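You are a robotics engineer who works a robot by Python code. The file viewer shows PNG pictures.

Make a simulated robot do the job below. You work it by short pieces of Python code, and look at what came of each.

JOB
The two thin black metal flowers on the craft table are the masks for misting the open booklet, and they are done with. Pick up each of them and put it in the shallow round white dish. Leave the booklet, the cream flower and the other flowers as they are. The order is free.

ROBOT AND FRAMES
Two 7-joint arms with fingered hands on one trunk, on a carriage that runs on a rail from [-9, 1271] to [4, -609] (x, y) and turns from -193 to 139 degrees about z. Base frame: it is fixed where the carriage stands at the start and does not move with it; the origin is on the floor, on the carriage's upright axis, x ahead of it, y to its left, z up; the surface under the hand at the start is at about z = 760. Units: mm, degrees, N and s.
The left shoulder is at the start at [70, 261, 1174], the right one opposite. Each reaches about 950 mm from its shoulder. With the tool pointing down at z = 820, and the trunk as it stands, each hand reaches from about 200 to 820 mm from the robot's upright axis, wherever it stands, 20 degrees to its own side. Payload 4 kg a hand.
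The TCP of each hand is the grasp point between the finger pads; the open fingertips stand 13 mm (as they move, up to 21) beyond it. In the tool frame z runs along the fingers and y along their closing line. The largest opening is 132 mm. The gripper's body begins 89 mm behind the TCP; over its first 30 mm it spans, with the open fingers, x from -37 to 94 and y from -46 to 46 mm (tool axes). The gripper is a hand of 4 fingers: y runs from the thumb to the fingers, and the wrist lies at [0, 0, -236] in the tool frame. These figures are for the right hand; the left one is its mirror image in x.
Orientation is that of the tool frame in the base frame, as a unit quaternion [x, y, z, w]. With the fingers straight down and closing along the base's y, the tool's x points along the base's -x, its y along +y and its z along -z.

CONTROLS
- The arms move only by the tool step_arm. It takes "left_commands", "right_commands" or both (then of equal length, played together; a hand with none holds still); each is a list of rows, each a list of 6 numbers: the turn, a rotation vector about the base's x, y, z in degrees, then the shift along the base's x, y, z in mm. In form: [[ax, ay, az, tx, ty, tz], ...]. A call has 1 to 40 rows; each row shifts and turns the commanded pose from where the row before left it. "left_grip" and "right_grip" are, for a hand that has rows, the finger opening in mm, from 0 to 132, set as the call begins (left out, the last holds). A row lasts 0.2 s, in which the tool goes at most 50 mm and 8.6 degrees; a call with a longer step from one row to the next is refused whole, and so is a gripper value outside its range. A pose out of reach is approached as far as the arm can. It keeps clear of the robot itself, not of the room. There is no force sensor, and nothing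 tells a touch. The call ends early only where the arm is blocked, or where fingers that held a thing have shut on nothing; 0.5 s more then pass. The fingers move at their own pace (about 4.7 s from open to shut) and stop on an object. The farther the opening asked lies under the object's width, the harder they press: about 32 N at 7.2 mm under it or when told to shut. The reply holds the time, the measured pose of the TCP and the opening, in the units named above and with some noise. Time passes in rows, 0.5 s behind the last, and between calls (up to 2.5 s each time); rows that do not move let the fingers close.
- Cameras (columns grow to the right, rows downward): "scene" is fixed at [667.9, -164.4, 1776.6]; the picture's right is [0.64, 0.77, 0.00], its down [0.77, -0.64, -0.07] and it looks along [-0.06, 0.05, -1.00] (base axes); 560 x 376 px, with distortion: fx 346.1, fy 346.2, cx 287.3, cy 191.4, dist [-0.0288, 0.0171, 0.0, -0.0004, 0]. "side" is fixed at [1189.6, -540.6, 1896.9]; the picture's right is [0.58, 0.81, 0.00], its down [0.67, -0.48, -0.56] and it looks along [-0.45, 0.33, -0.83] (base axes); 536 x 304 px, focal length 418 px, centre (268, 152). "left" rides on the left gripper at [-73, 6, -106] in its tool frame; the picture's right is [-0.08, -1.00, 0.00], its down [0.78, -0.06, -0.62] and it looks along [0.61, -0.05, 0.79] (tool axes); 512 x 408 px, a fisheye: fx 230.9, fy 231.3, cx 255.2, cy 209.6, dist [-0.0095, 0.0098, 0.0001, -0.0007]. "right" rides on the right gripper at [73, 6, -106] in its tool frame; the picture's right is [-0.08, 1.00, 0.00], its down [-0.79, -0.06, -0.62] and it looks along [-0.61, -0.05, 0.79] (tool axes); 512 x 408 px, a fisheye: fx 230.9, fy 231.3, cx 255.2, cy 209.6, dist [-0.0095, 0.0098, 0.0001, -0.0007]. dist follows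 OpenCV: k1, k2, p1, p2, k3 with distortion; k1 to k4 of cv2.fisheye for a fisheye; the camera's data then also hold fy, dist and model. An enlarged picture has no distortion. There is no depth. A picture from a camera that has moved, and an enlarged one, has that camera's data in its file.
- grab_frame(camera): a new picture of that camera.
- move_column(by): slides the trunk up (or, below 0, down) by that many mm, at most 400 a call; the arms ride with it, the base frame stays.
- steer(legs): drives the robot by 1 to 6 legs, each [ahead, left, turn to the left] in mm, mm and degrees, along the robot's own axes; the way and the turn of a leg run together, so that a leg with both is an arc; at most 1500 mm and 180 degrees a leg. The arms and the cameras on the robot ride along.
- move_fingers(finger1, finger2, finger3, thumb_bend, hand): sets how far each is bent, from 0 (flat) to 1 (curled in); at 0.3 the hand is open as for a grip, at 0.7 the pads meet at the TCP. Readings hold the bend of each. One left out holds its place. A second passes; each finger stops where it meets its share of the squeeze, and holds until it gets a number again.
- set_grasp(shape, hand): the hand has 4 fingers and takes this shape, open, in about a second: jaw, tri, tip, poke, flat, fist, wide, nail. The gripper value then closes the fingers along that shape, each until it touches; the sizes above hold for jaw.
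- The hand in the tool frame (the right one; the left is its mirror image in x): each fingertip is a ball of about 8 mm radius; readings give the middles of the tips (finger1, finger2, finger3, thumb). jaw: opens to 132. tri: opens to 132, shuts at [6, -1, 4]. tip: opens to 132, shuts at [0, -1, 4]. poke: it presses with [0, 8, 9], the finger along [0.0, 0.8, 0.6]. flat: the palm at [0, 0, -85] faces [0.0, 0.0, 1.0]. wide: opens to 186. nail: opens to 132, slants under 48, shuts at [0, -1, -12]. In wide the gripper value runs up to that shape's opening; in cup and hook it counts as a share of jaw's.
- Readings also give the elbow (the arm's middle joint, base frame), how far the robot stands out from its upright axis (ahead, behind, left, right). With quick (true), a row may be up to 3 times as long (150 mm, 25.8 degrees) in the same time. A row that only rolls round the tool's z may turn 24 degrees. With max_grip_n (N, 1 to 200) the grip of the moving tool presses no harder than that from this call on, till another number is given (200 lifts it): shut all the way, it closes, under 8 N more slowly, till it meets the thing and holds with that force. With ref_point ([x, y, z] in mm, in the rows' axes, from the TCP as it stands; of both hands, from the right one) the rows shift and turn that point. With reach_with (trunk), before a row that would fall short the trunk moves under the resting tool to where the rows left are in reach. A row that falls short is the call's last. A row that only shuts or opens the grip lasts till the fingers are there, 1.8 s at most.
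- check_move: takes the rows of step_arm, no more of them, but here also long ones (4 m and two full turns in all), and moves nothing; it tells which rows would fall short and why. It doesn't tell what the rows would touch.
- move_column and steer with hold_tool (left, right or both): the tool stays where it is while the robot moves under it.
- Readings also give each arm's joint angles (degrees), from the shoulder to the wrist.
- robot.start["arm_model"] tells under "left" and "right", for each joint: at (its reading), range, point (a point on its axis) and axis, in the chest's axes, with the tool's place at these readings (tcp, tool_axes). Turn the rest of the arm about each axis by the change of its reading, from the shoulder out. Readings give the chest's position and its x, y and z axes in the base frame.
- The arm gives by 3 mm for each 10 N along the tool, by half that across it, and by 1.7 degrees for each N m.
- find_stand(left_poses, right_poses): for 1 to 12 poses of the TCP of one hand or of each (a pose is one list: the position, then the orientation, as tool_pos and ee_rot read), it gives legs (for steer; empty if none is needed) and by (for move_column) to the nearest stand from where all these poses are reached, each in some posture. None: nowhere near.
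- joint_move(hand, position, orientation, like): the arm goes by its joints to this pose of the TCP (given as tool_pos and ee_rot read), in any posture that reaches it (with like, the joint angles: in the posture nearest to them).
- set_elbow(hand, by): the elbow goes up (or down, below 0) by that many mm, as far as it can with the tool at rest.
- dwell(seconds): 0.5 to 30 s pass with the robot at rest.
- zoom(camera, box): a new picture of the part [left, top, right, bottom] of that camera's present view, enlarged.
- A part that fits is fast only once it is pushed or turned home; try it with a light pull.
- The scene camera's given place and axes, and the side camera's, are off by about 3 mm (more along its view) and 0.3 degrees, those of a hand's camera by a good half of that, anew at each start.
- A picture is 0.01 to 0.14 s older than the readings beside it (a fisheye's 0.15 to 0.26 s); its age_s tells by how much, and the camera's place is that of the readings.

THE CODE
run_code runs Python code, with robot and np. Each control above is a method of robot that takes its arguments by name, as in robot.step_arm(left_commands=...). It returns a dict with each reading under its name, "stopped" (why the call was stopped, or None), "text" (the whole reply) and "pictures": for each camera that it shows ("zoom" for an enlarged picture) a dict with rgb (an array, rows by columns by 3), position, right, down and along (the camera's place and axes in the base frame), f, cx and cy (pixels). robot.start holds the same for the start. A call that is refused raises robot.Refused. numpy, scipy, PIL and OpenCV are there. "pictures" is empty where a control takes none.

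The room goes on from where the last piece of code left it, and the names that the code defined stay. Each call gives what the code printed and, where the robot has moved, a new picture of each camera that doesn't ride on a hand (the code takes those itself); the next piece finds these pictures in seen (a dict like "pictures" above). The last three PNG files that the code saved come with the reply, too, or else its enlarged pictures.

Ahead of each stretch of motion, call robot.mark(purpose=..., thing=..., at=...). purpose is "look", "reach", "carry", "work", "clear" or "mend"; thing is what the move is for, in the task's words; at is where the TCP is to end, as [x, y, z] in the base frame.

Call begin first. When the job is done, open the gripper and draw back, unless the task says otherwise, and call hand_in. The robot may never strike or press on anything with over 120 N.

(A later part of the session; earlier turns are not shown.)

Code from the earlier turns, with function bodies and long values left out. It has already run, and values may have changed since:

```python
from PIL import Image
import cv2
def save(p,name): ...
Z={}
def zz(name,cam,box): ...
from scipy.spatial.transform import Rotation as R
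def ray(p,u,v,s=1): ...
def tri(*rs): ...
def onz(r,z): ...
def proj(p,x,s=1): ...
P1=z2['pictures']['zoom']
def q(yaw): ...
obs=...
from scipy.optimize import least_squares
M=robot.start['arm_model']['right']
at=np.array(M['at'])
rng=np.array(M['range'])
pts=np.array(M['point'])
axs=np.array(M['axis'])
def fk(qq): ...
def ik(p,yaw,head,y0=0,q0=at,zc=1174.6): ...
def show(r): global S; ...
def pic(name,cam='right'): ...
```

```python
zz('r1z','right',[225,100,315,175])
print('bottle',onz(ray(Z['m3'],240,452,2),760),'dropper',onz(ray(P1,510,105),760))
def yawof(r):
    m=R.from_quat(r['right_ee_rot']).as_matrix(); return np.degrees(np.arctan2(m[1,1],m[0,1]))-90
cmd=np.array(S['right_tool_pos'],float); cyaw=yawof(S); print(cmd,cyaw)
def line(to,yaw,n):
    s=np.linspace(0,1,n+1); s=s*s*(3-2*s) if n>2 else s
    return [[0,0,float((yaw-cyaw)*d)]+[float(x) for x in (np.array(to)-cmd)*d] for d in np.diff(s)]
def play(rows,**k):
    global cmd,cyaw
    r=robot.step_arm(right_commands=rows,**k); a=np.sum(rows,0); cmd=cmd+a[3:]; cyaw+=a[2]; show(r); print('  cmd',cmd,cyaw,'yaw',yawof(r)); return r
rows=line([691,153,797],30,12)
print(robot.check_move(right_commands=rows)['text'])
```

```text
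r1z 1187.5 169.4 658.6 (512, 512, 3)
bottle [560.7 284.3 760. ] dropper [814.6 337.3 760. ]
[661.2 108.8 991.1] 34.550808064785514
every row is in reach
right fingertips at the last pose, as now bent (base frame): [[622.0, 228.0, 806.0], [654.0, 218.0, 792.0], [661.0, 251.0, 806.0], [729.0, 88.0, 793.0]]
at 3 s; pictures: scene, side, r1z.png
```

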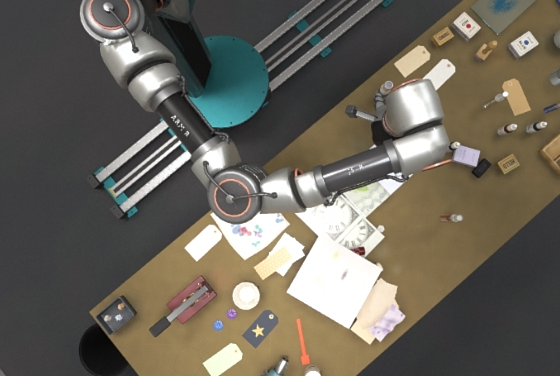

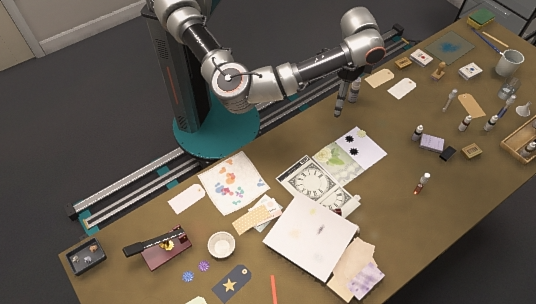

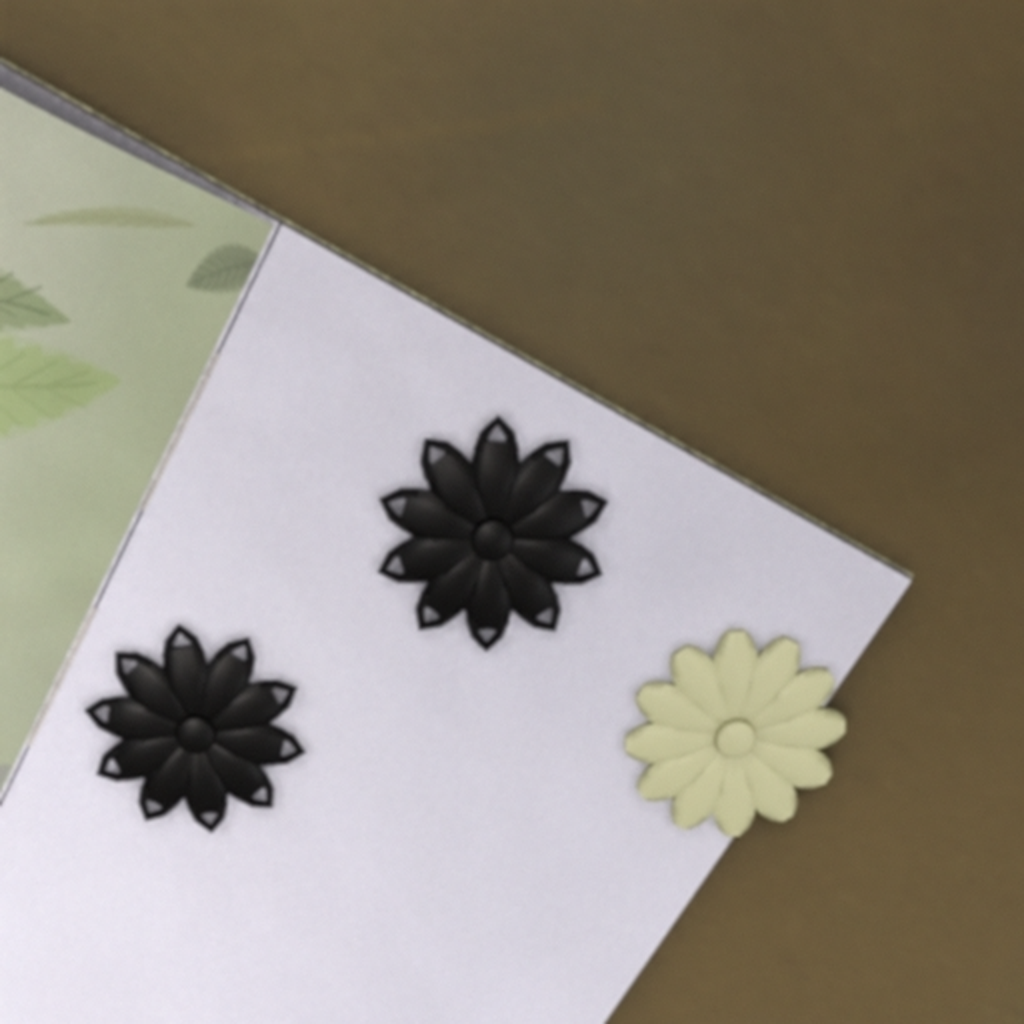

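```python
obs['F1'].append(('r1z',491,539,2));obs['F2'].append(('r1z',195,734,2));obs['cream'].append(('r1z',735,739,2));obs['corner'].append(('r1z',912,579,2));obs['spine'].append(('r1z',280,224,2))
for n in ['F1','F2','cream','corner','spine']:
    rs=[ray(Z[k],u,v,s) for k,u,v,s in obs[n]]; print(n,tri(*rs[2:]),tri(*rs[3:]))
play(line([691,153,797],30,15),right_grip=42)
pic('r2'); zz('r2z','right',[165,90,345,250])
```

```text
F1 (array([691.9, 153.5, 762.6]), [0.9, 1.2, 0.4]) (array([691.2, 153. , 763.4]), [0.7, 0.7])
F2 (array([739.1, 130.7, 763. ]), [0.7, 1.2, 0.6]) (array([738.3, 130.2, 763.7]), [0.8, 0.8])
cream (array([699. , 201.4, 763.7]), [1.1, 1.2, 0.3]) (array([698.2, 200.8, 764.4]), [0.7, 0.7])
corner (array([666.9, 209.9, 760.8]), [1.1, 1.1, 0.1]) (array([666.2, 209.6, 761.3]), [0.5, 0.5])
spine (array([670.9, 107. , 760.8]), [0.9, 1.0, 0.5]) (array([670.2, 106.5, 761.6]), [0.5, 0.5])
stopped None t 6.3
  right_tool_pos [691.2, 154.6, 798.2]
  right_ee_rot [-0.262, 0.965, 0.002, -0.001]
  right_width 40.7
  right_bend [0.01, 0.61, 0.01, 0.43]
  right_fingertips [[22.3, 101.8, -11.5], [0.1, 30.1, -11.1], [-22.8, 101.7, -12.1], [-0.2, -30.4, -11.0]]
  right_joint angles [68.2, 33.8, -71.5, 62.8, -108.5, 86.9, 120.9]
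  robot x, y, heading [-2.9, 2.4, 34.7]
  chest position [0.5, -0.0, 1172.8]
  cmd [691. 153. 797.] 30.0 yaw 30.379463537576157
r2z 560.7 256.4 373.5 (512, 512, 3)
at 6 s; pictures: scene, side, r2.png, r2z.png
```

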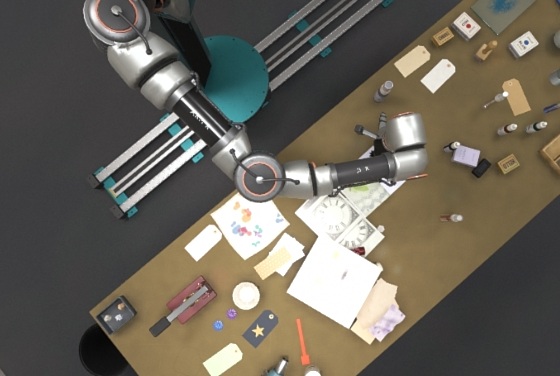

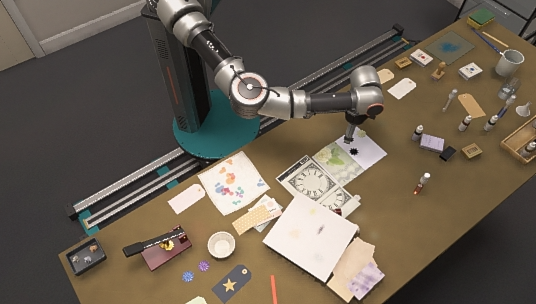

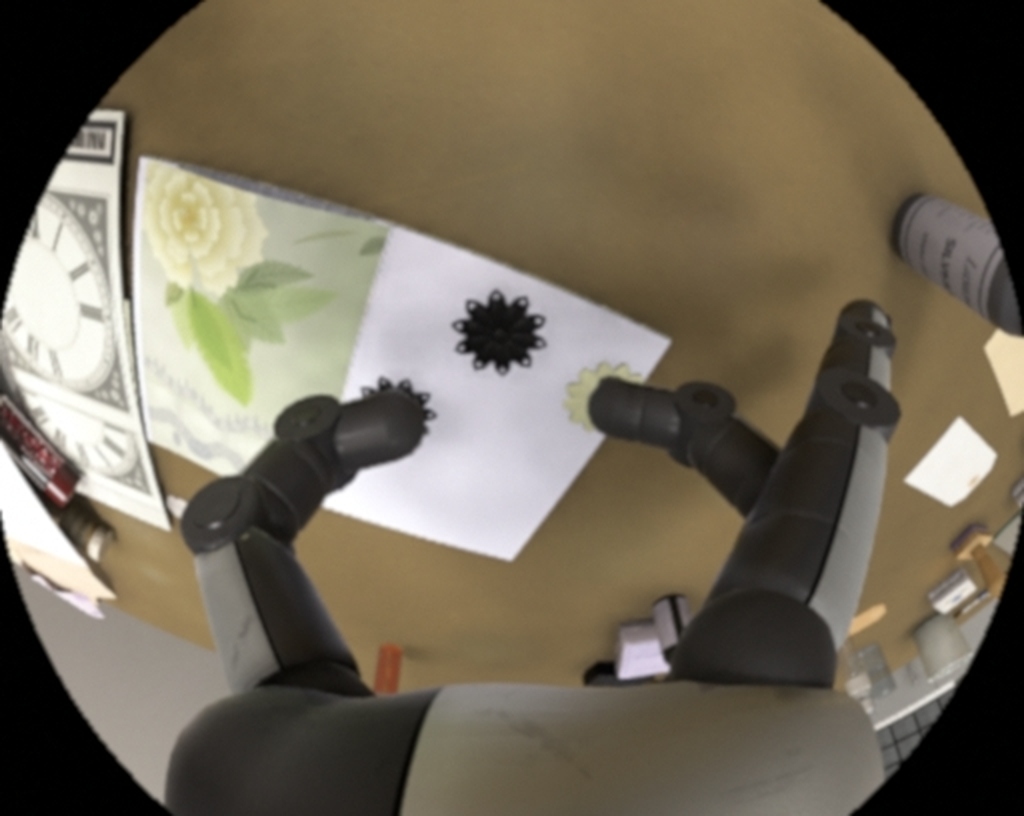

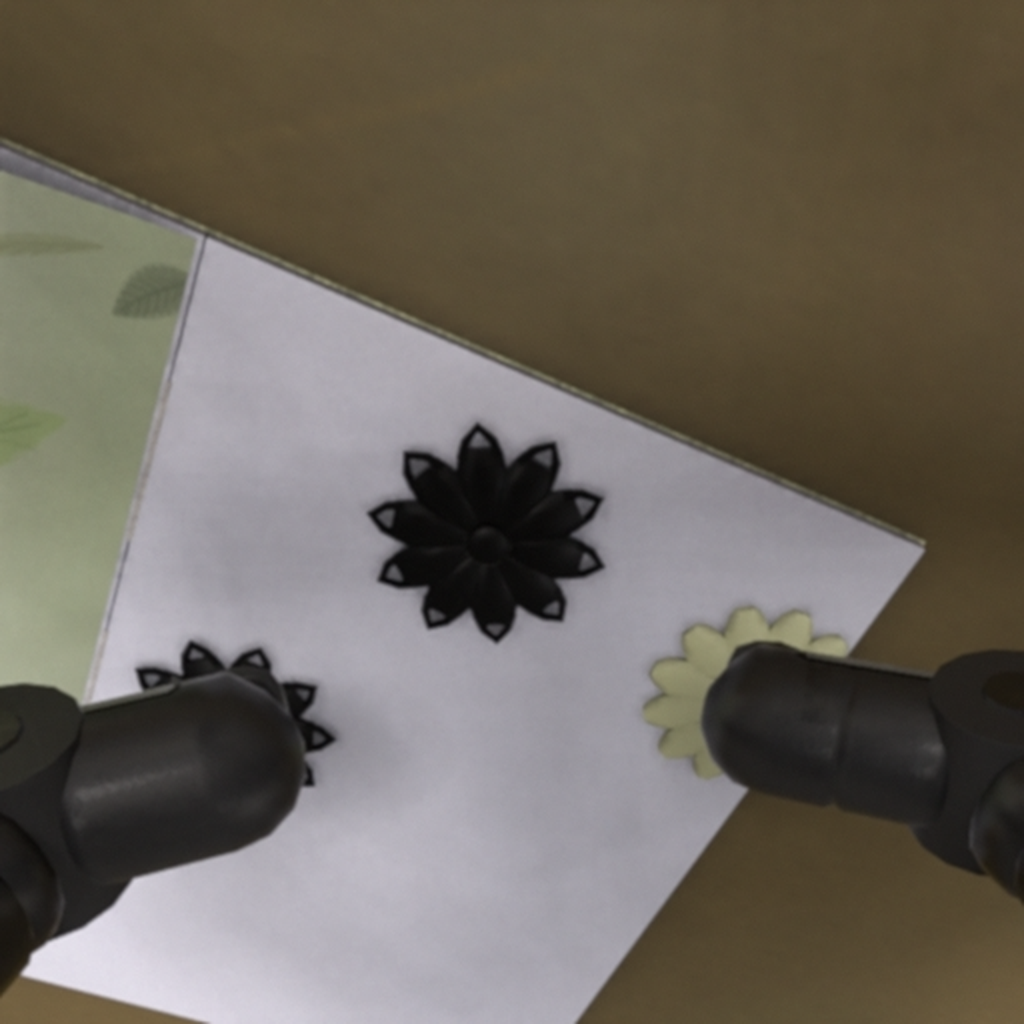

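```python
obs['F1'].append(('r2z',488,545,2));obs['corner'].append(('r2z',924,548,2));obs['spine'].append(('r2z',206,237,2))
for n in ['F1','corner','spine']:
    rs=[ray(Z[k],u,v,s) for k,u,v,s in obs[n]]; print(n,tri(*rs[2:]),tri(*rs[3:]),tri(*rs[4:]))
tips=[(478,424),(555,443),(603,497),(604,567),(564,620),(497,642),(428,628),(377,581),(368,513),(404,450)]
for z in [760,762,764]:
    T=np.array([onz(ray(Z['r2z'],u,v,2),z) for u,v in tips]);c=T.mean(0);print(c,np.linalg.norm(T-c,axis=1),np.degrees(np.arctan2(*(T-c)[:,1::-1].T)))
zz('s2','side',[325,105,385,160]); zz('r2zz','right',[150,175,240,245])
```

```text
F1 (array([691.9, 152.8, 762.9]), [1.1, 1.4, 0.2, 1.4]) (array([690.9, 151.9, 764.4]), [0.9, 0.9, 0.8]) (array([691.3, 151.8, 764.6]), [0.8, 0.8])
corner (array([666.9, 209.6, 760.3]), [1.1, 1.3, 0.3, 1.2]) (array([666.2, 208.6, 761.6]), [0.7, 0.9, 1.1]) (array([668.7, 213. , 752.5]), [0.3, 0.3])
spine (array([670.6, 106.2, 761.5]), [1.7, 1.0, 0.3, 1.8]) (array([669.8, 105.4, 763. ]), [0.6, 1.1, 0.8]) (array([668.6, 105.5, 768.4]), [0.6, 0.6])
[692.7 151.7 760. ] [17.2 17.2 17.4 17.3 17.4 17.2 17.3 17.5 17.2 17.5] [-150.6  173.3  138.2  101.3   66.    29.6   -6.3  -42.1  -78.4 -114.7]
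[691.7 151.3 762. ] [16.9 16.9 17.1 17.  17.1 16.9 17.1 17.3 17.  17.2] [-150.6  173.3  138.2  101.3   66.    29.6   -6.3  -42.1  -78.4 -114.7]
[690.8 150.9 764. ] [16.7 16.7 16.9 16.8 16.9 16.7 16.8 17.1 16.8 17. ] [-150.6  173.3  138.2  101.3   66.    29.6   -6.3  -42.1  -78.4 -114.7]
s2 2308.3 -212.9 259.8 (304, 536, 3)
r2zz 1192.2 590.5 253.5 (512, 512, 3)
at 6 s; pictures: s2.png, r2zz.png
```

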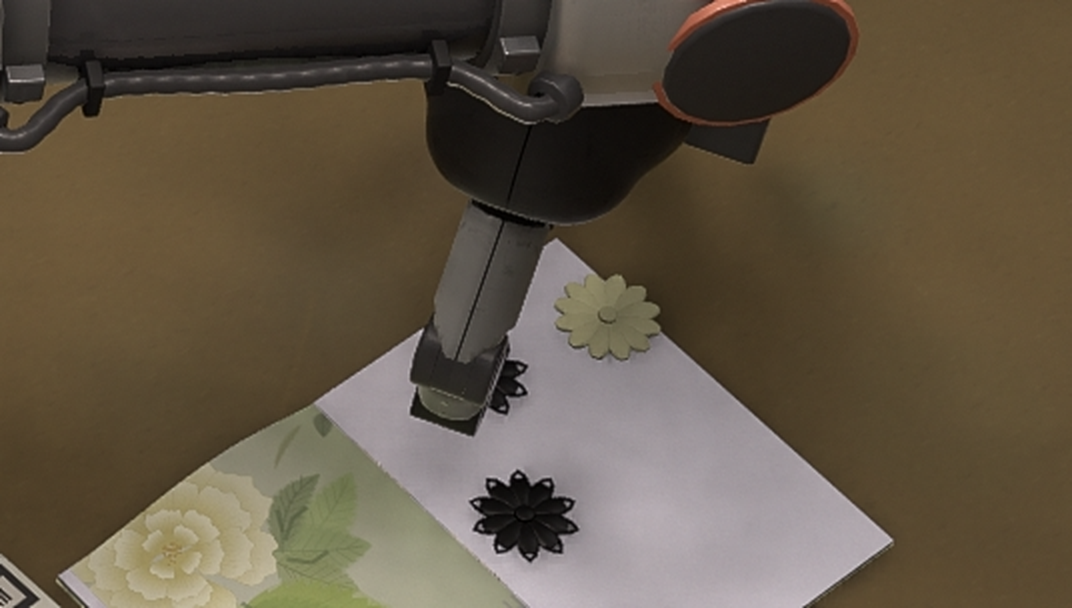

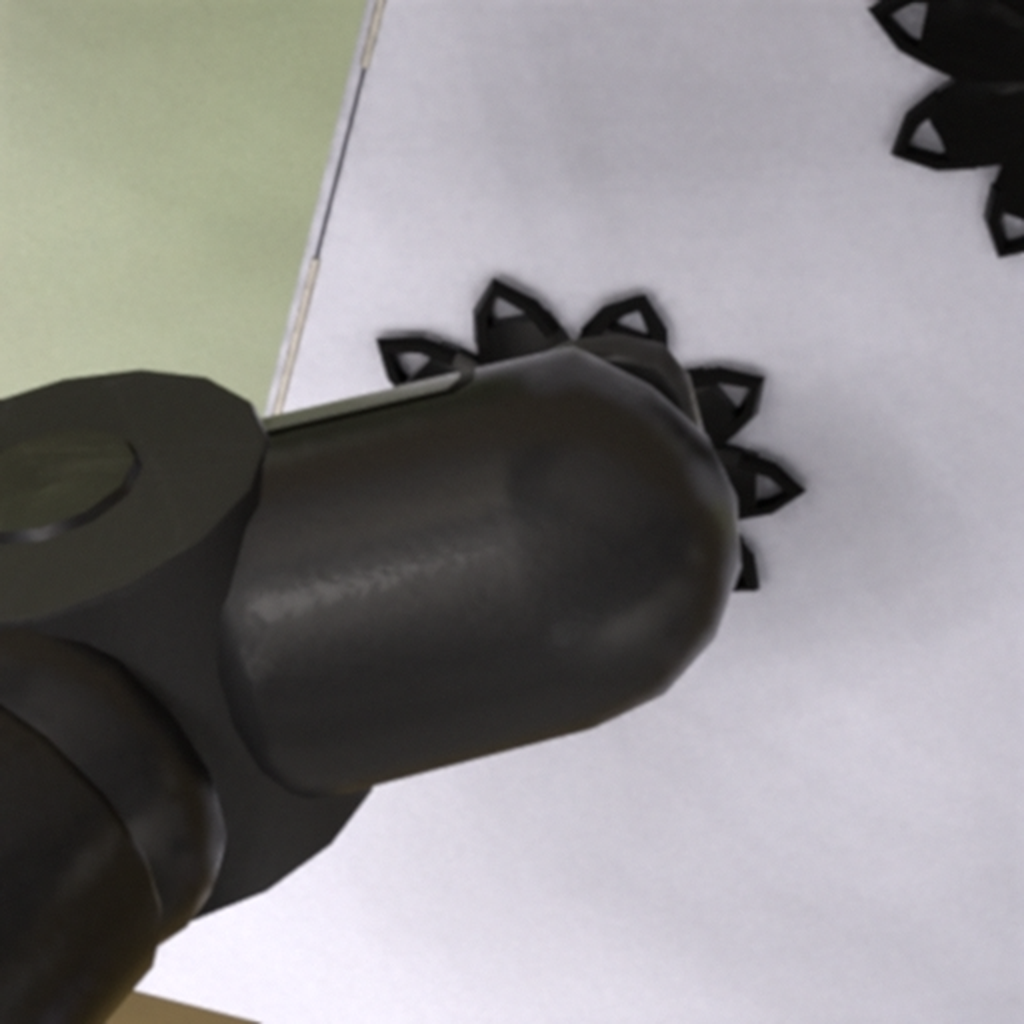

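```python
def toolpose(p):
    B=np.array([p['right'],p['down'],p['along']]).T
    A=np.array([[-0.08,1.0,0],[-0.79,-0.06,-0.62],[-0.61,-0.05,0.79]]).T
    U,_,V=np.linalg.svd(B@A.T);Rm=U@V
    return p['position']-Rm@[73,6,-106],Rm
np.set_printoptions(precision=2)
for k in ['r1','r1z','r2','r2z','r2zz']:
    t,Rm=toolpose(Z[k]);print(k,Z[k]['position'],t,R.from_matrix(Rm).as_quat().round(4).tolist())
def intool(p,u,v,x,s=2):
    t,Rm=toolpose(p);o,d=ray(p,u,v,s);o=Rm.T@(o-t);d=Rm.T@d
    return o+d*(x-o[0])/d[0]
for x in [4,6,8]: print(intool(Z['r2zz'],667,347,x),intool(Z['r2z'],738,648,x))
print('balls',intool(Z['r2z'],217,763,0),intool(Z['r2z'],775,722,0))
t,Rm=toolpose(Z['r2z']);print(Rm.T@(np.array([691.7,151.3,762])-t))
```

```text
r1 [ 597.4   72.7 1099.4] [661.05 109.64 993.64] [-0.2975, 0.9547, 0.0016, 0.0013]
r1z [ 597.4   72.7 1099.4] [661.05 109.64 993.64] [-0.2975, 0.9547, 0.0016, 0.0013]
r2 [623.4 121.9 903.6] [689.71 154.1  797.92] [-0.2616, 0.9652, 0.0021, 0.0019]
r2z [623.4 121.9 903.6] [689.71 154.1  797.92] [-0.2616, 0.9652, 0.0021, 0.0019]
r2zz [623.4 121.9 903.6] [689.71 154.1  797.92] [-0.2616, 0.9652, 0.0021, 0.0019]
[  4.   -27.15  -0.41] [ 4.   25.23 -1.73]
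[  6.   -26.18  -3.47] [ 6.   24.67 -4.75]
[  8.   -25.22  -6.53] [ 8.   24.11 -7.78]
balls [  0.   -32.03 -11.47] [  0.    27.97 -10.32]
[-0.14 -3.53 35.91]
at 6 s; pictures: none, as the robot has not moved
```

```python
play([[0,0,0,.2,-.5,-8],[0,0,0,.2,-.6,-11],[0,0,0,.1,-.4,-9],[0,0,0,0,0,-5],[0,0,0,0,0,-3],[0,0,0,0,0,-1.5]])
zz('r3z','right',[185,145,325,265]); zz('s3','side',[325,115,385,170]); pic('r3')
print(toolpose(Z['r3z'])[0])
```

```text
stopped None t 7.7
  right_tool_pos [692.2, 152.2, 759.2]
  right_ee_rot [-0.262, 0.965, 0.002, 0.0]
  right_width 40.7
  right_bend [0.01, 0.61, 0.01, 0.43]
  right_fingertips [[22.7, 103.3, -12.1], [0.1, 30.1, -11.1], [-23.1, 103.0, -12.1], [-0.2, -30.4, -11.0]]
  right_joint angles [65.5, 32.8, -72.0, 59.9, -109.6, 83.2, 119.3]
  robot x, y, heading [-2.9, 2.4, 34.7]
  chest position [0.4, 0.1, 1172.8]
  cmd [691.5 151.5 759.5] 30.0 yaw 30.379690259071126
r3z 795.1 256.5 273.4 (512, 512, 3)
s3 2308.3 -212.9 204.5 (304, 536, 3)
[691.21 152.06 762.02]
at 8 s; pictures: scene, side, r3z.png, s3.png, r3.png
```

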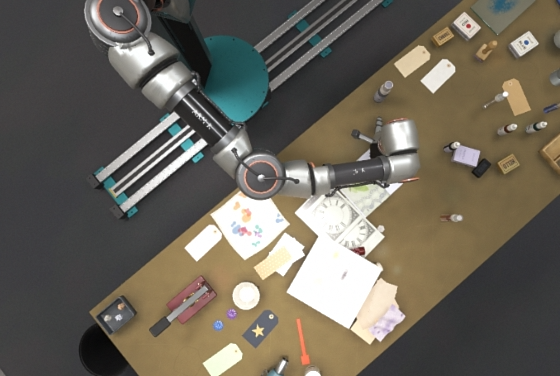

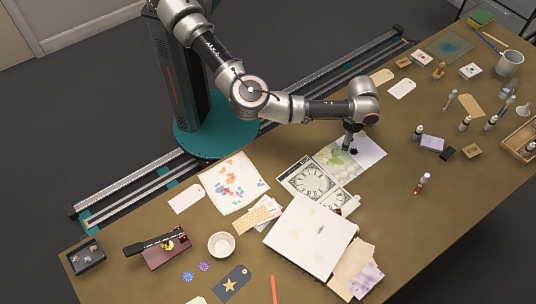

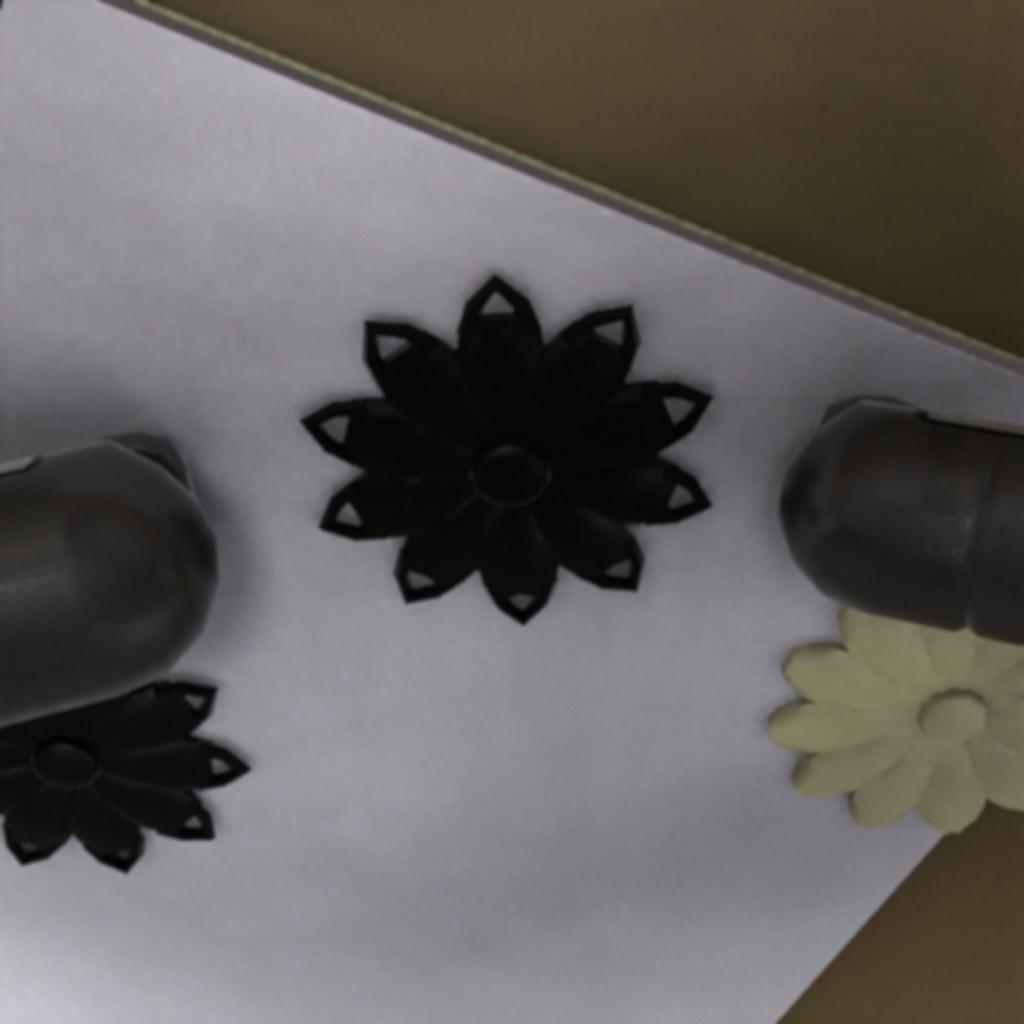

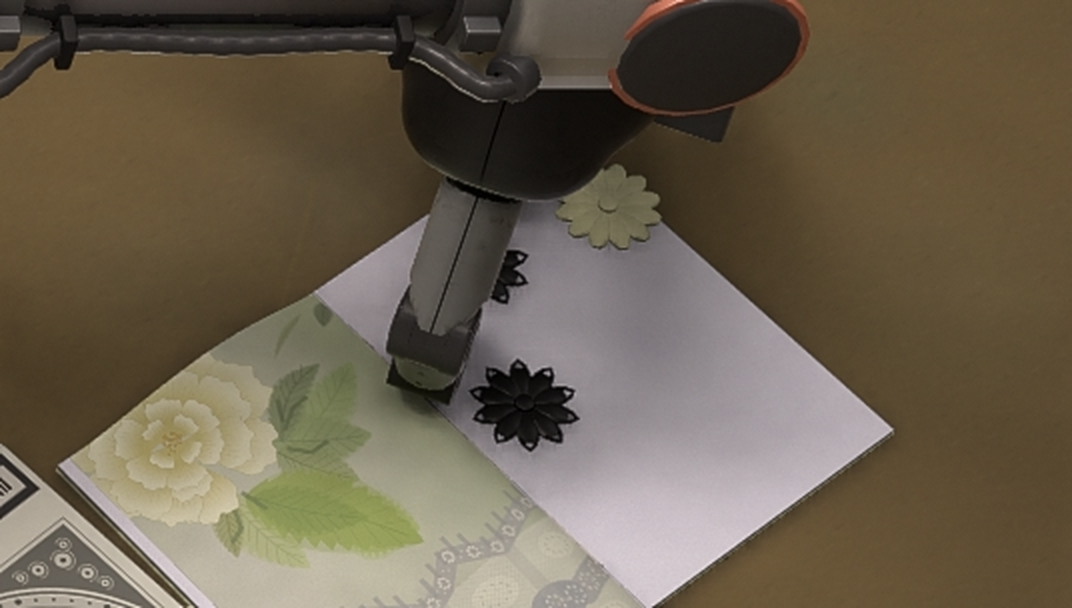

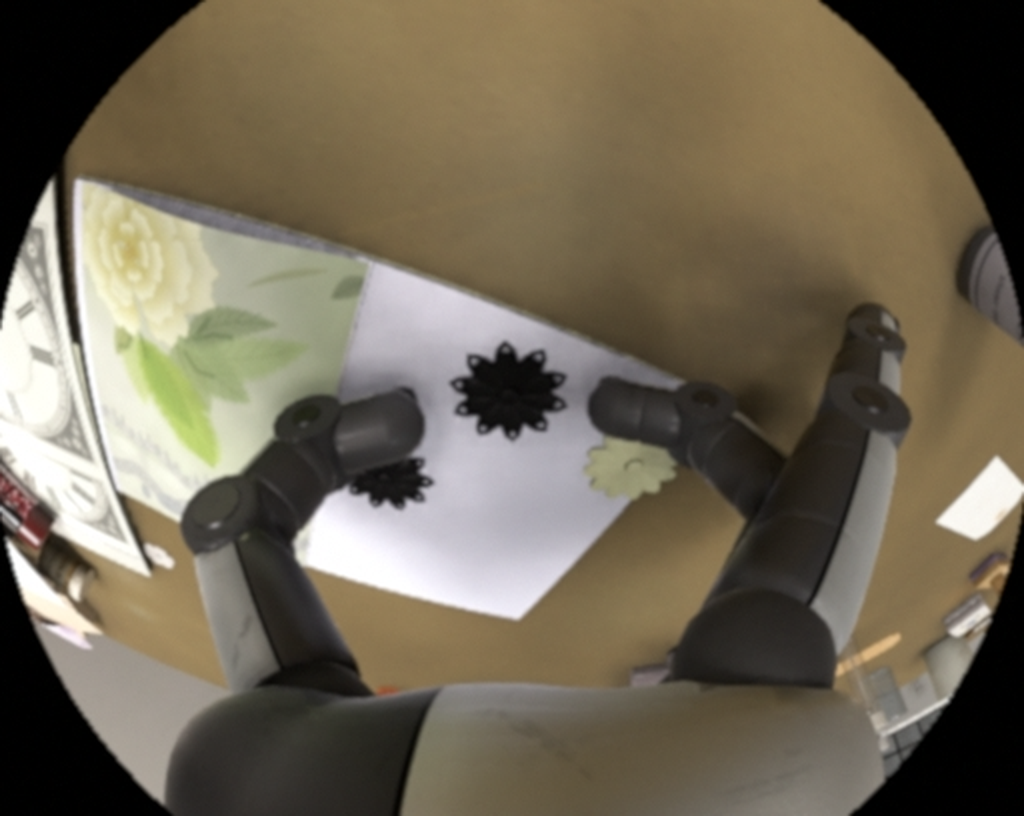

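```python
def petal_tips(p,cuv,rad,z=762.3,thr=None):
    g=p['rgb'].astype(float).mean(2); g=cv2.resize(g,None,fx=4,fy=4,interpolation=cv2.INTER_CUBIC)
    return g
# model from the sharp left picture
la1=[(477,591),(523,626),(540,692),(524,760),(484,806),(431,813),(387,782),(367,719),(381,649),(423,599)]
la2=[(641,236),(693,268),(715,342),(699,427),(657,486),(601,504),(552,475),(528,407),(538,323),(582,257)]
T1=np.array([onz(ray(Z['la'],u,v,2),762) for u,v in la1]);T2=np.array([onz(ray(Z['la'],u,v,2),762) for u,v in la2])
for T in (T1,T2):
    c=T.mean(0);print(c,np.linalg.norm(T-c,axis=1),np.degrees(np.arctan2(*(T-c)[:,1::-1].T)))
CR=onz(ray(Z['la'],213,630,2),764)
print('scale chk',np.linalg.norm(CR-T2.mean(0)),np.linalg.norm(onz(ray(Z['a'],709,155,2),764)-onz(ray(Z['a'],561,565,2),764)),np.linalg.norm(onz(ray(Z['r1z'],735,739,2),764)-onz(ray(Z['r1z'],195,734,2),764)))
MOD=np.vstack([T1,T2,CR])
def fitcam(p,uv):
    X=[MOD[np.argmin(np.linalg.norm(MOD-onz(ray(p,u,v,2),762),axis=1))] for u,v in uv]
    def f(x):
        pp=dict(p);pp['position']=p['position']+x
        return np.concatenate([proj(pp,a,2)-b for a,b in zip(X,uv)])
    s=least_squares(f,np.zeros(3));return p['position']+s.x,s.x,np.sqrt(np.mean(s.fun**2))
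uv3=[(496,274),(633,305),(713,395),(711,506),(638,591),(523,626),(405,603),(319,527),(300,420),(364,320),(217,686),(251,768),(214,839),(127,873),(22,865),(953,715)]
print(fitcam(Z['r3z'],uv3))
print(fitcam(Z['r2z'],tips+[(136,669),(191,640),(264,648),(317,685),(335,738),(314,785)]))
```

```text
[692.77 153.49 762.  ] [16.84 16.97 16.84 16.85 17.1  16.86 17.04 17.01 16.86 16.96] [  -6.31  -42.48  -78.74 -114.94 -150.07  173.27  137.58  101.19   64.89   28.96]
[739.71 130.73 762.  ] [16.73 16.87 16.73 16.58 16.74 16.68 16.72 16.61 16.73 16.69] [   0.31  -35.49  -71.58 -108.99 -143.94 -179.8   144.35  108.43   71.99   35.8 ]
scale chk 80.93355898699924 80.51236923261813 81.34580479524139
(array([627.02, 121.6 , 866.11]), array([ 1.92,  1.8 , -1.69]), np.float64(2.688466673788976))
(array([625.31, 124.48, 901.64]), array([ 1.91,  2.58, -1.96]), np.float64(1.3696582131599455))
at 8 s; pictures: none, as the robot has not moved
```

```python
print(fk([68.2, 33.8, -71.5, 62.8, -108.5, 86.9, 120.9])[0],fk(S['right_joint angles'])[0],fk(at)[0])
g=robot.grab_frame(camera='right');print(g['text'],g.keys(),g['pictures']['right']['position'])
zz('t3','right',[170,180,240,240]); zz('f3','right',[275,170,345,230])
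```

```text
[ 655.3  -264.24 -375.79] [ 655.23 -266.92 -413.04] [ 606.4 -285.3 -182.6]
taken dict_keys(['stopped', 'text', 'taken', 'pictures']) [625.1 119.8 867.8]
t3 1583.4 616.4 252.7 (512, 512, 3)
f3 1556.1 -133.6 325.6 (512, 512, 3)
at 8 s; pictures: t3.png, f3.png
```

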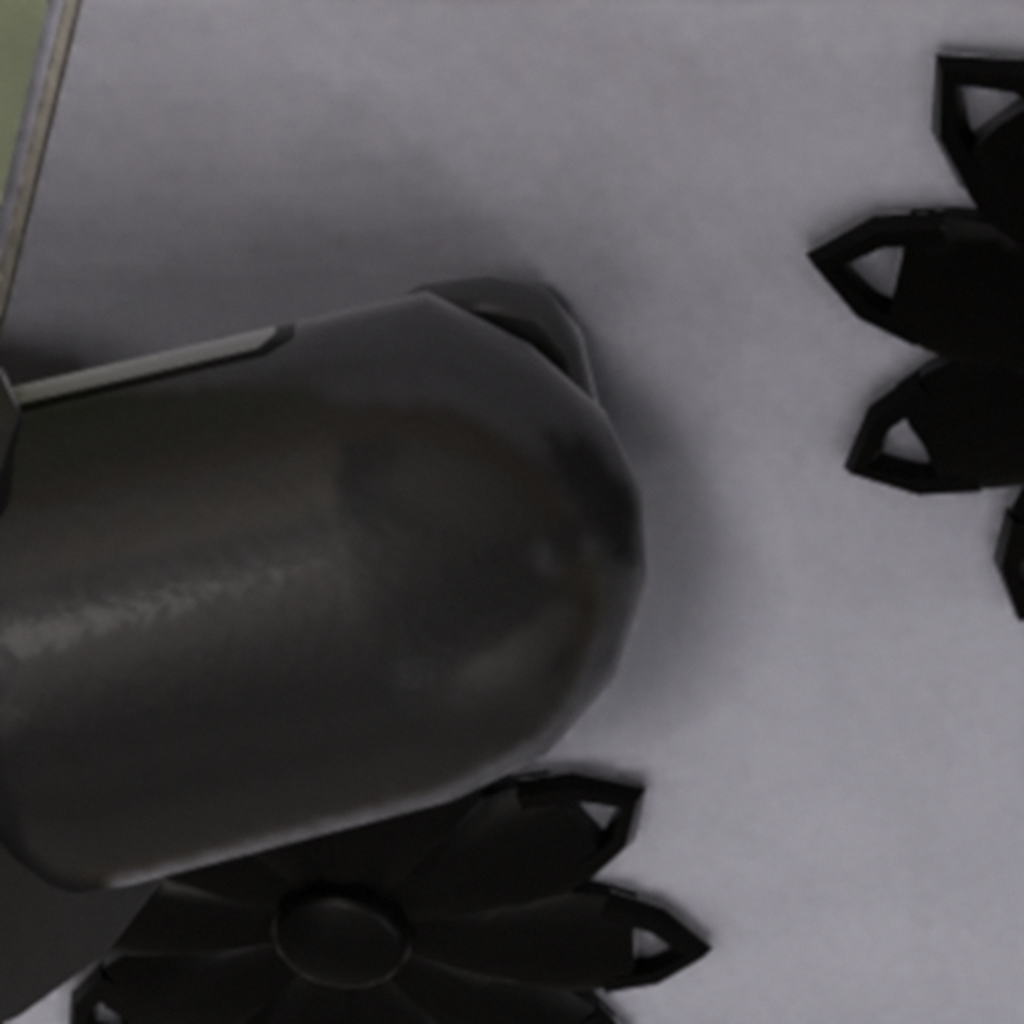

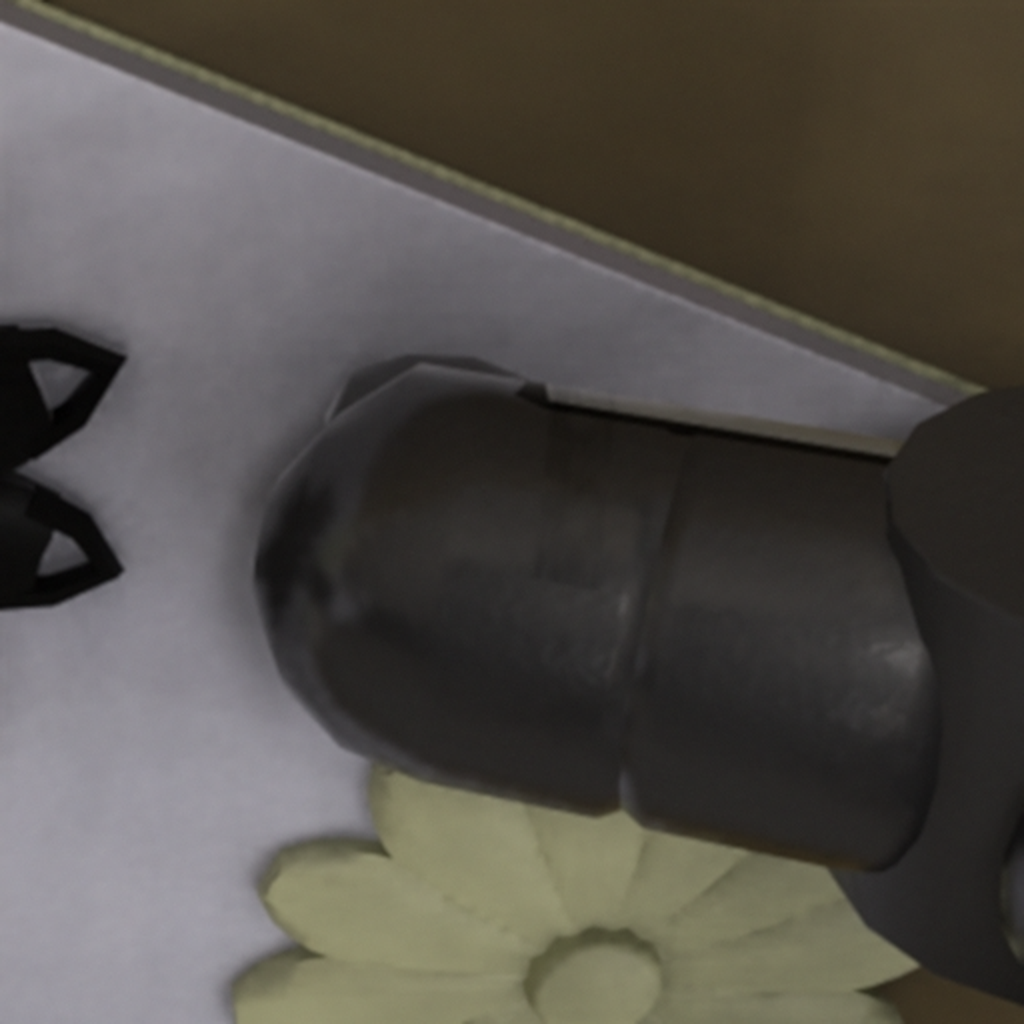

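```python
play([[0,0,0,0,0,-2.0]])
print(fk(S['right_joint angles'])[0])
zz('r4z','right',[185,145,325,265])
```

```text
stopped None t 8.2
  right_tool_pos [692.1, 152.2, 758.8]
  right_ee_rot [-0.26, 0.966, 0.002, 0.002]
  right_width 41.4
  right_bend [0.01, 0.61, 0.01, 0.43]
  right_fingertips [[22.7, 103.3, -12.1], [0.1, 30.1, -11.1], [-23.1, 103.0, -12.1], [-0.2, -30.4, -11.0]]
  right_joint angles [65.5, 32.7, -72.0, 59.7, -109.6, 83.0, 119.3]
  robot x, y, heading [-2.9, 2.4, 34.7]
  chest position [-0.1, -0.3, 1173.8]
  cmd [691.5 151.5 757.5] 30.0 yaw 30.128864028096487
[ 656.28 -266.5  -413.44]
r4z 795.1 256.5 273.4 (512, 512, 3)
at 8 s; pictures: scene, side, r4z.png
```

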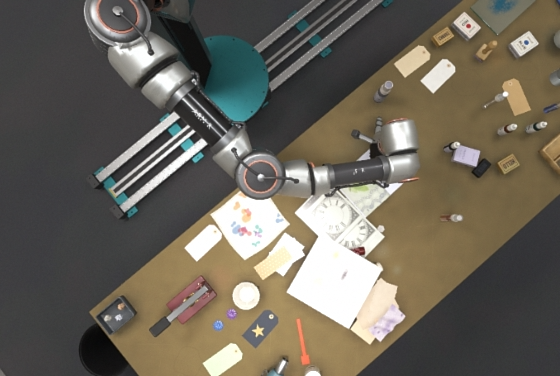

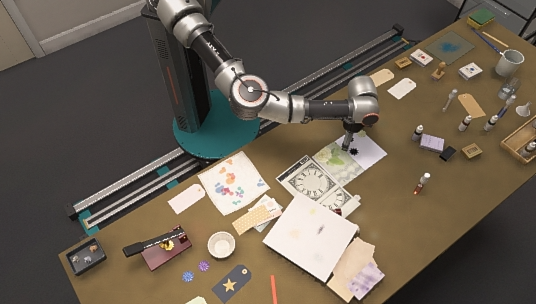

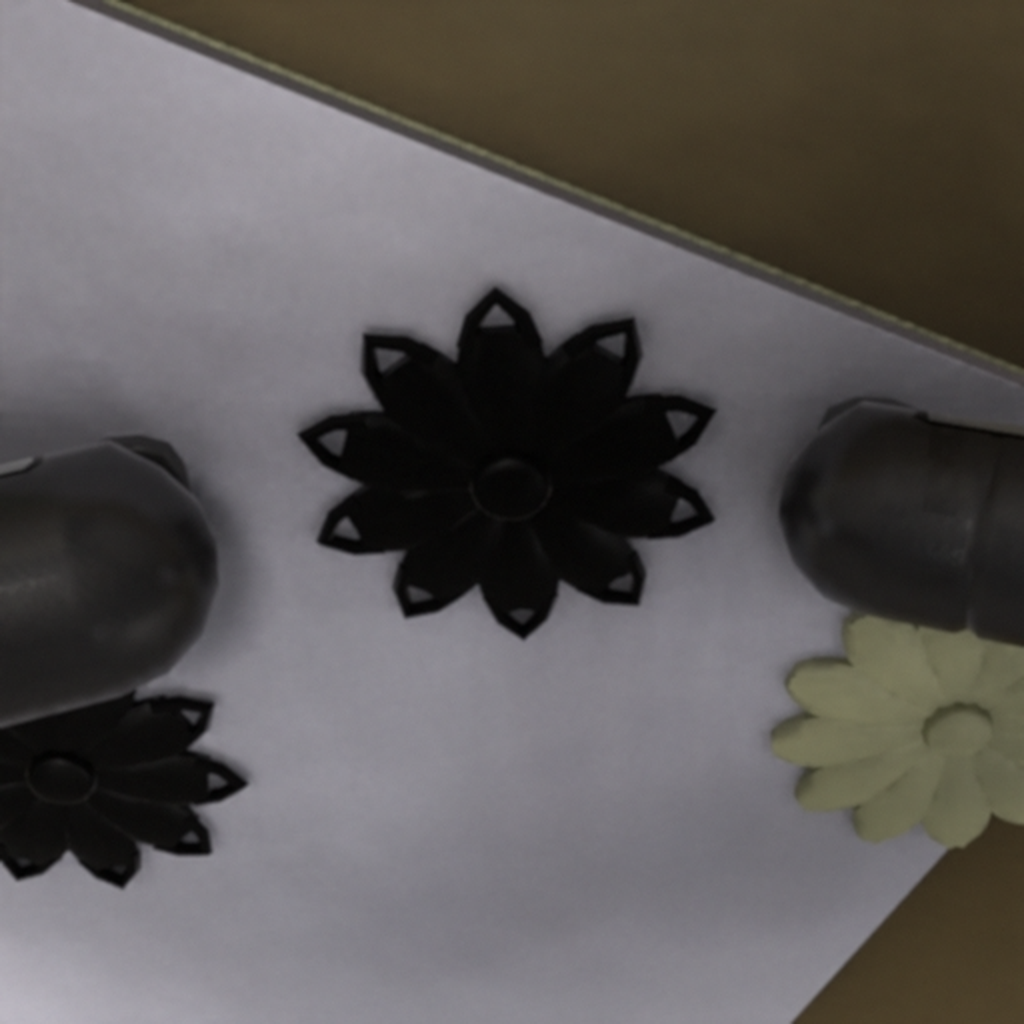

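```python
def track(a,b,uv,w=21):
    A=cv2.cvtColor(Z[a]['rgb'],cv2.COLOR_RGB2GRAY);B=cv2.cvtColor(Z[b]['rgb'],cv2.COLOR_RGB2GRAY)
    B=np.clip(B*(A.mean()/B.mean()),0,255).astype(np.uint8)
    p0=((np.array(uv,np.float32)+.5)/2-.5).reshape(-1,1,2)
    p1,st,er=cv2.calcOpticalFlowPyrLK(A,B,p0,None,winSize=(w,w),maxLevel=2)
    return (p1.reshape(-1,2)+.5)*2-.5
uv4=track('r3z','r4z',uv3);print(uv4-uv3);print(fitcam(Z['r4z'],uv4))
pp=dict(Z['r3z']);print(fitcam(pp,uv4))
fp=[(217,570),(165,440),(30,462),(781,505),(865,400),(922,415)]
print(track('r3z','r4z',fp)-fp)
print([proj(Z['r2z'],Z['r2z']['position']+100*(np.array([Z['r2z'][k] for k in ('right','down','along')]).T@np.array([((u+.5)/2-.5-Z['r3z']['cx'])/Z['r3z']['f'],((v+.5)/2-.5-Z['r3z']['cy'])/Z['r3z']['f'],1])),2) for u,v in fp])
```

```text
[[ 0.07 12.38]
 [ 2.21 12.37]
 [ 3.02 13.31]
 [ 2.91 13.88]
 [ 1.84 14.1 ]
 [ 0.37 14.5 ]
 [-0.96 14.17]
 [-2.26 14.29]
 [-2.7  13.43]
 [-1.58 12.73]
 [-3.39 14.96]
 [-2.44 14.61]
 [-3.11 15.05]
 [-3.74 15.08]
 [-5.71 15.08]
 [ 4.87 15.47]]
(array([626.82, 121.41, 863.56]), array([ 2.72,  0.71, -2.94]), np.float64(2.6202527132627504))
(array([627.1 , 121.62, 864.12]), array([ 2.  ,  1.82, -3.68]), np.float64(2.640900674974337))
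[[-0.06  3.89]
 [-0.62  4.05]
 [ 0.    1.09]
 [-0.54  3.68]
 [ 0.04  1.54]
 [ 0.09  1.27]]
[array([304.21, 763.55]), array([267.54, 671.88]), array([172.34, 687.4 ]), array([701.95, 717.71]), array([761.18, 643.67]), array([801.38, 654.25])]
at 8 s; pictures: none, as the robot has not moved
```

```python
play([[0,0,0,0,0,-2.0]])
print(fk(S['right_joint angles'])[0])
zz('r5z','right',[185,145,325,265])
uv5=track('r4z','r5z',uv4);print((uv5-uv4).mean(0));print(fitcam(pp,uv5)); print(track('r4z','r5z',fp,11)-fp)
```

```text
stopped None t 8.9
  right_tool_pos [691.5, 151.8, 758.4]
  right_ee_rot [-0.26, 0.966, 0.003, 0.002]
  right_width 42.3
  right_bend [0.01, 0.62, 0.01, 0.42]
  right_fingertips [[22.7, 103.3, -12.1], [-0.3, 27.9, -12.5], [-23.1, 103.0, -12.1], [-0.4, -31.2, -13.0]]
  right_joint angles [65.4, 32.7, -72.0, 59.6, -109.6, 82.9, 119.2]
  robot x, y, heading [-2.9, 2.4, 34.7]
  chest position [-0.2, -0.3, 1173.8]
  cmd [691.5 151.5 755.5] 30.0 yaw 30.12920578640278
[ 656.08 -266.91 -414.66]
r5z 795.1 256.5 273.4 (512, 512, 3)
[-11.36   9.21]
(array([627.18, 122.6 , 862.3 ]), array([ 2.08,  2.8 , -5.5 ]), np.float64(5.290365535632116))
[[-3.84 10.18]
 [-1.14  8.72]
 [-3.72  8.25]
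 [-4.84  7.88]
 [-6.61  7.93]
 [-5.56  6.98]]
at 9 s; pictures: scene, side, r5z.png
```

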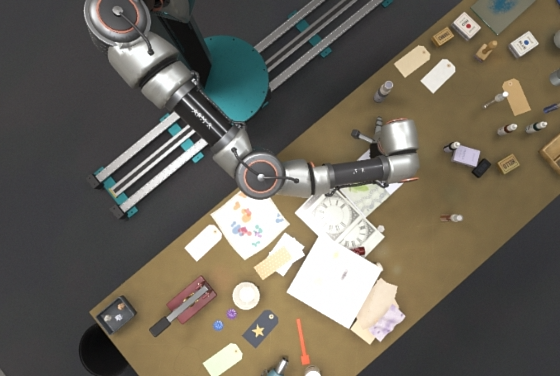

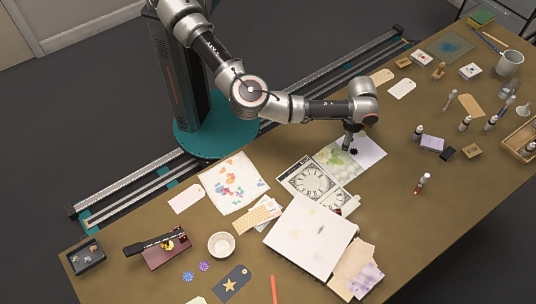

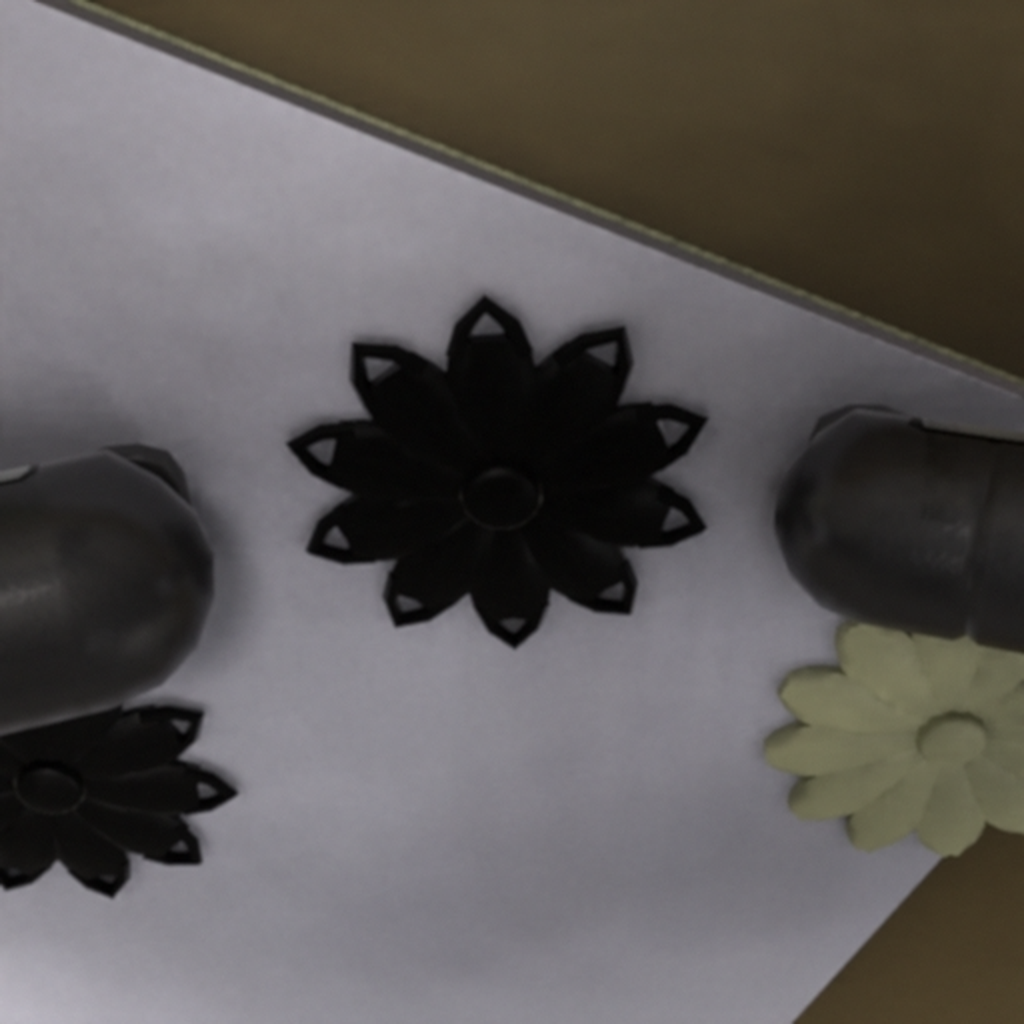

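```python
play([[0,0,0,0,0,0]],right_grip=0,max_grip_n=5)
zz('r6z','right',[185,145,325,265])
```

```text
stopped None t 11.1
  right_tool_pos [691.9, 151.7, 758.6]
  right_ee_rot [-0.259, 0.966, 0.001, 0.001]
  right_width 22.6
  right_bend [0.06, 0.71, 0.06, 0.45]
  right_fingertips [[23.0, 97.3, -6.8], [0.0, 15.9, -11.3], [-23.7, 96.6, -7.7], [-1.1, -26.3, -13.2]]
  right_joint angles [65.5, 32.5, -72.0, 59.3, -109.7, 83.1, 119.2]
  robot x, y, heading [-2.9, 2.4, 34.7]
  chest position [-0.3, -0.2, 1173.7]
  cmd [691.5 151.5 755.5] 30.0 yaw 30.017926551077267
r6z 795.1 256.5 273.4 (512, 512, 3)
at 11 s; pictures: scene, side, r6z.png
```

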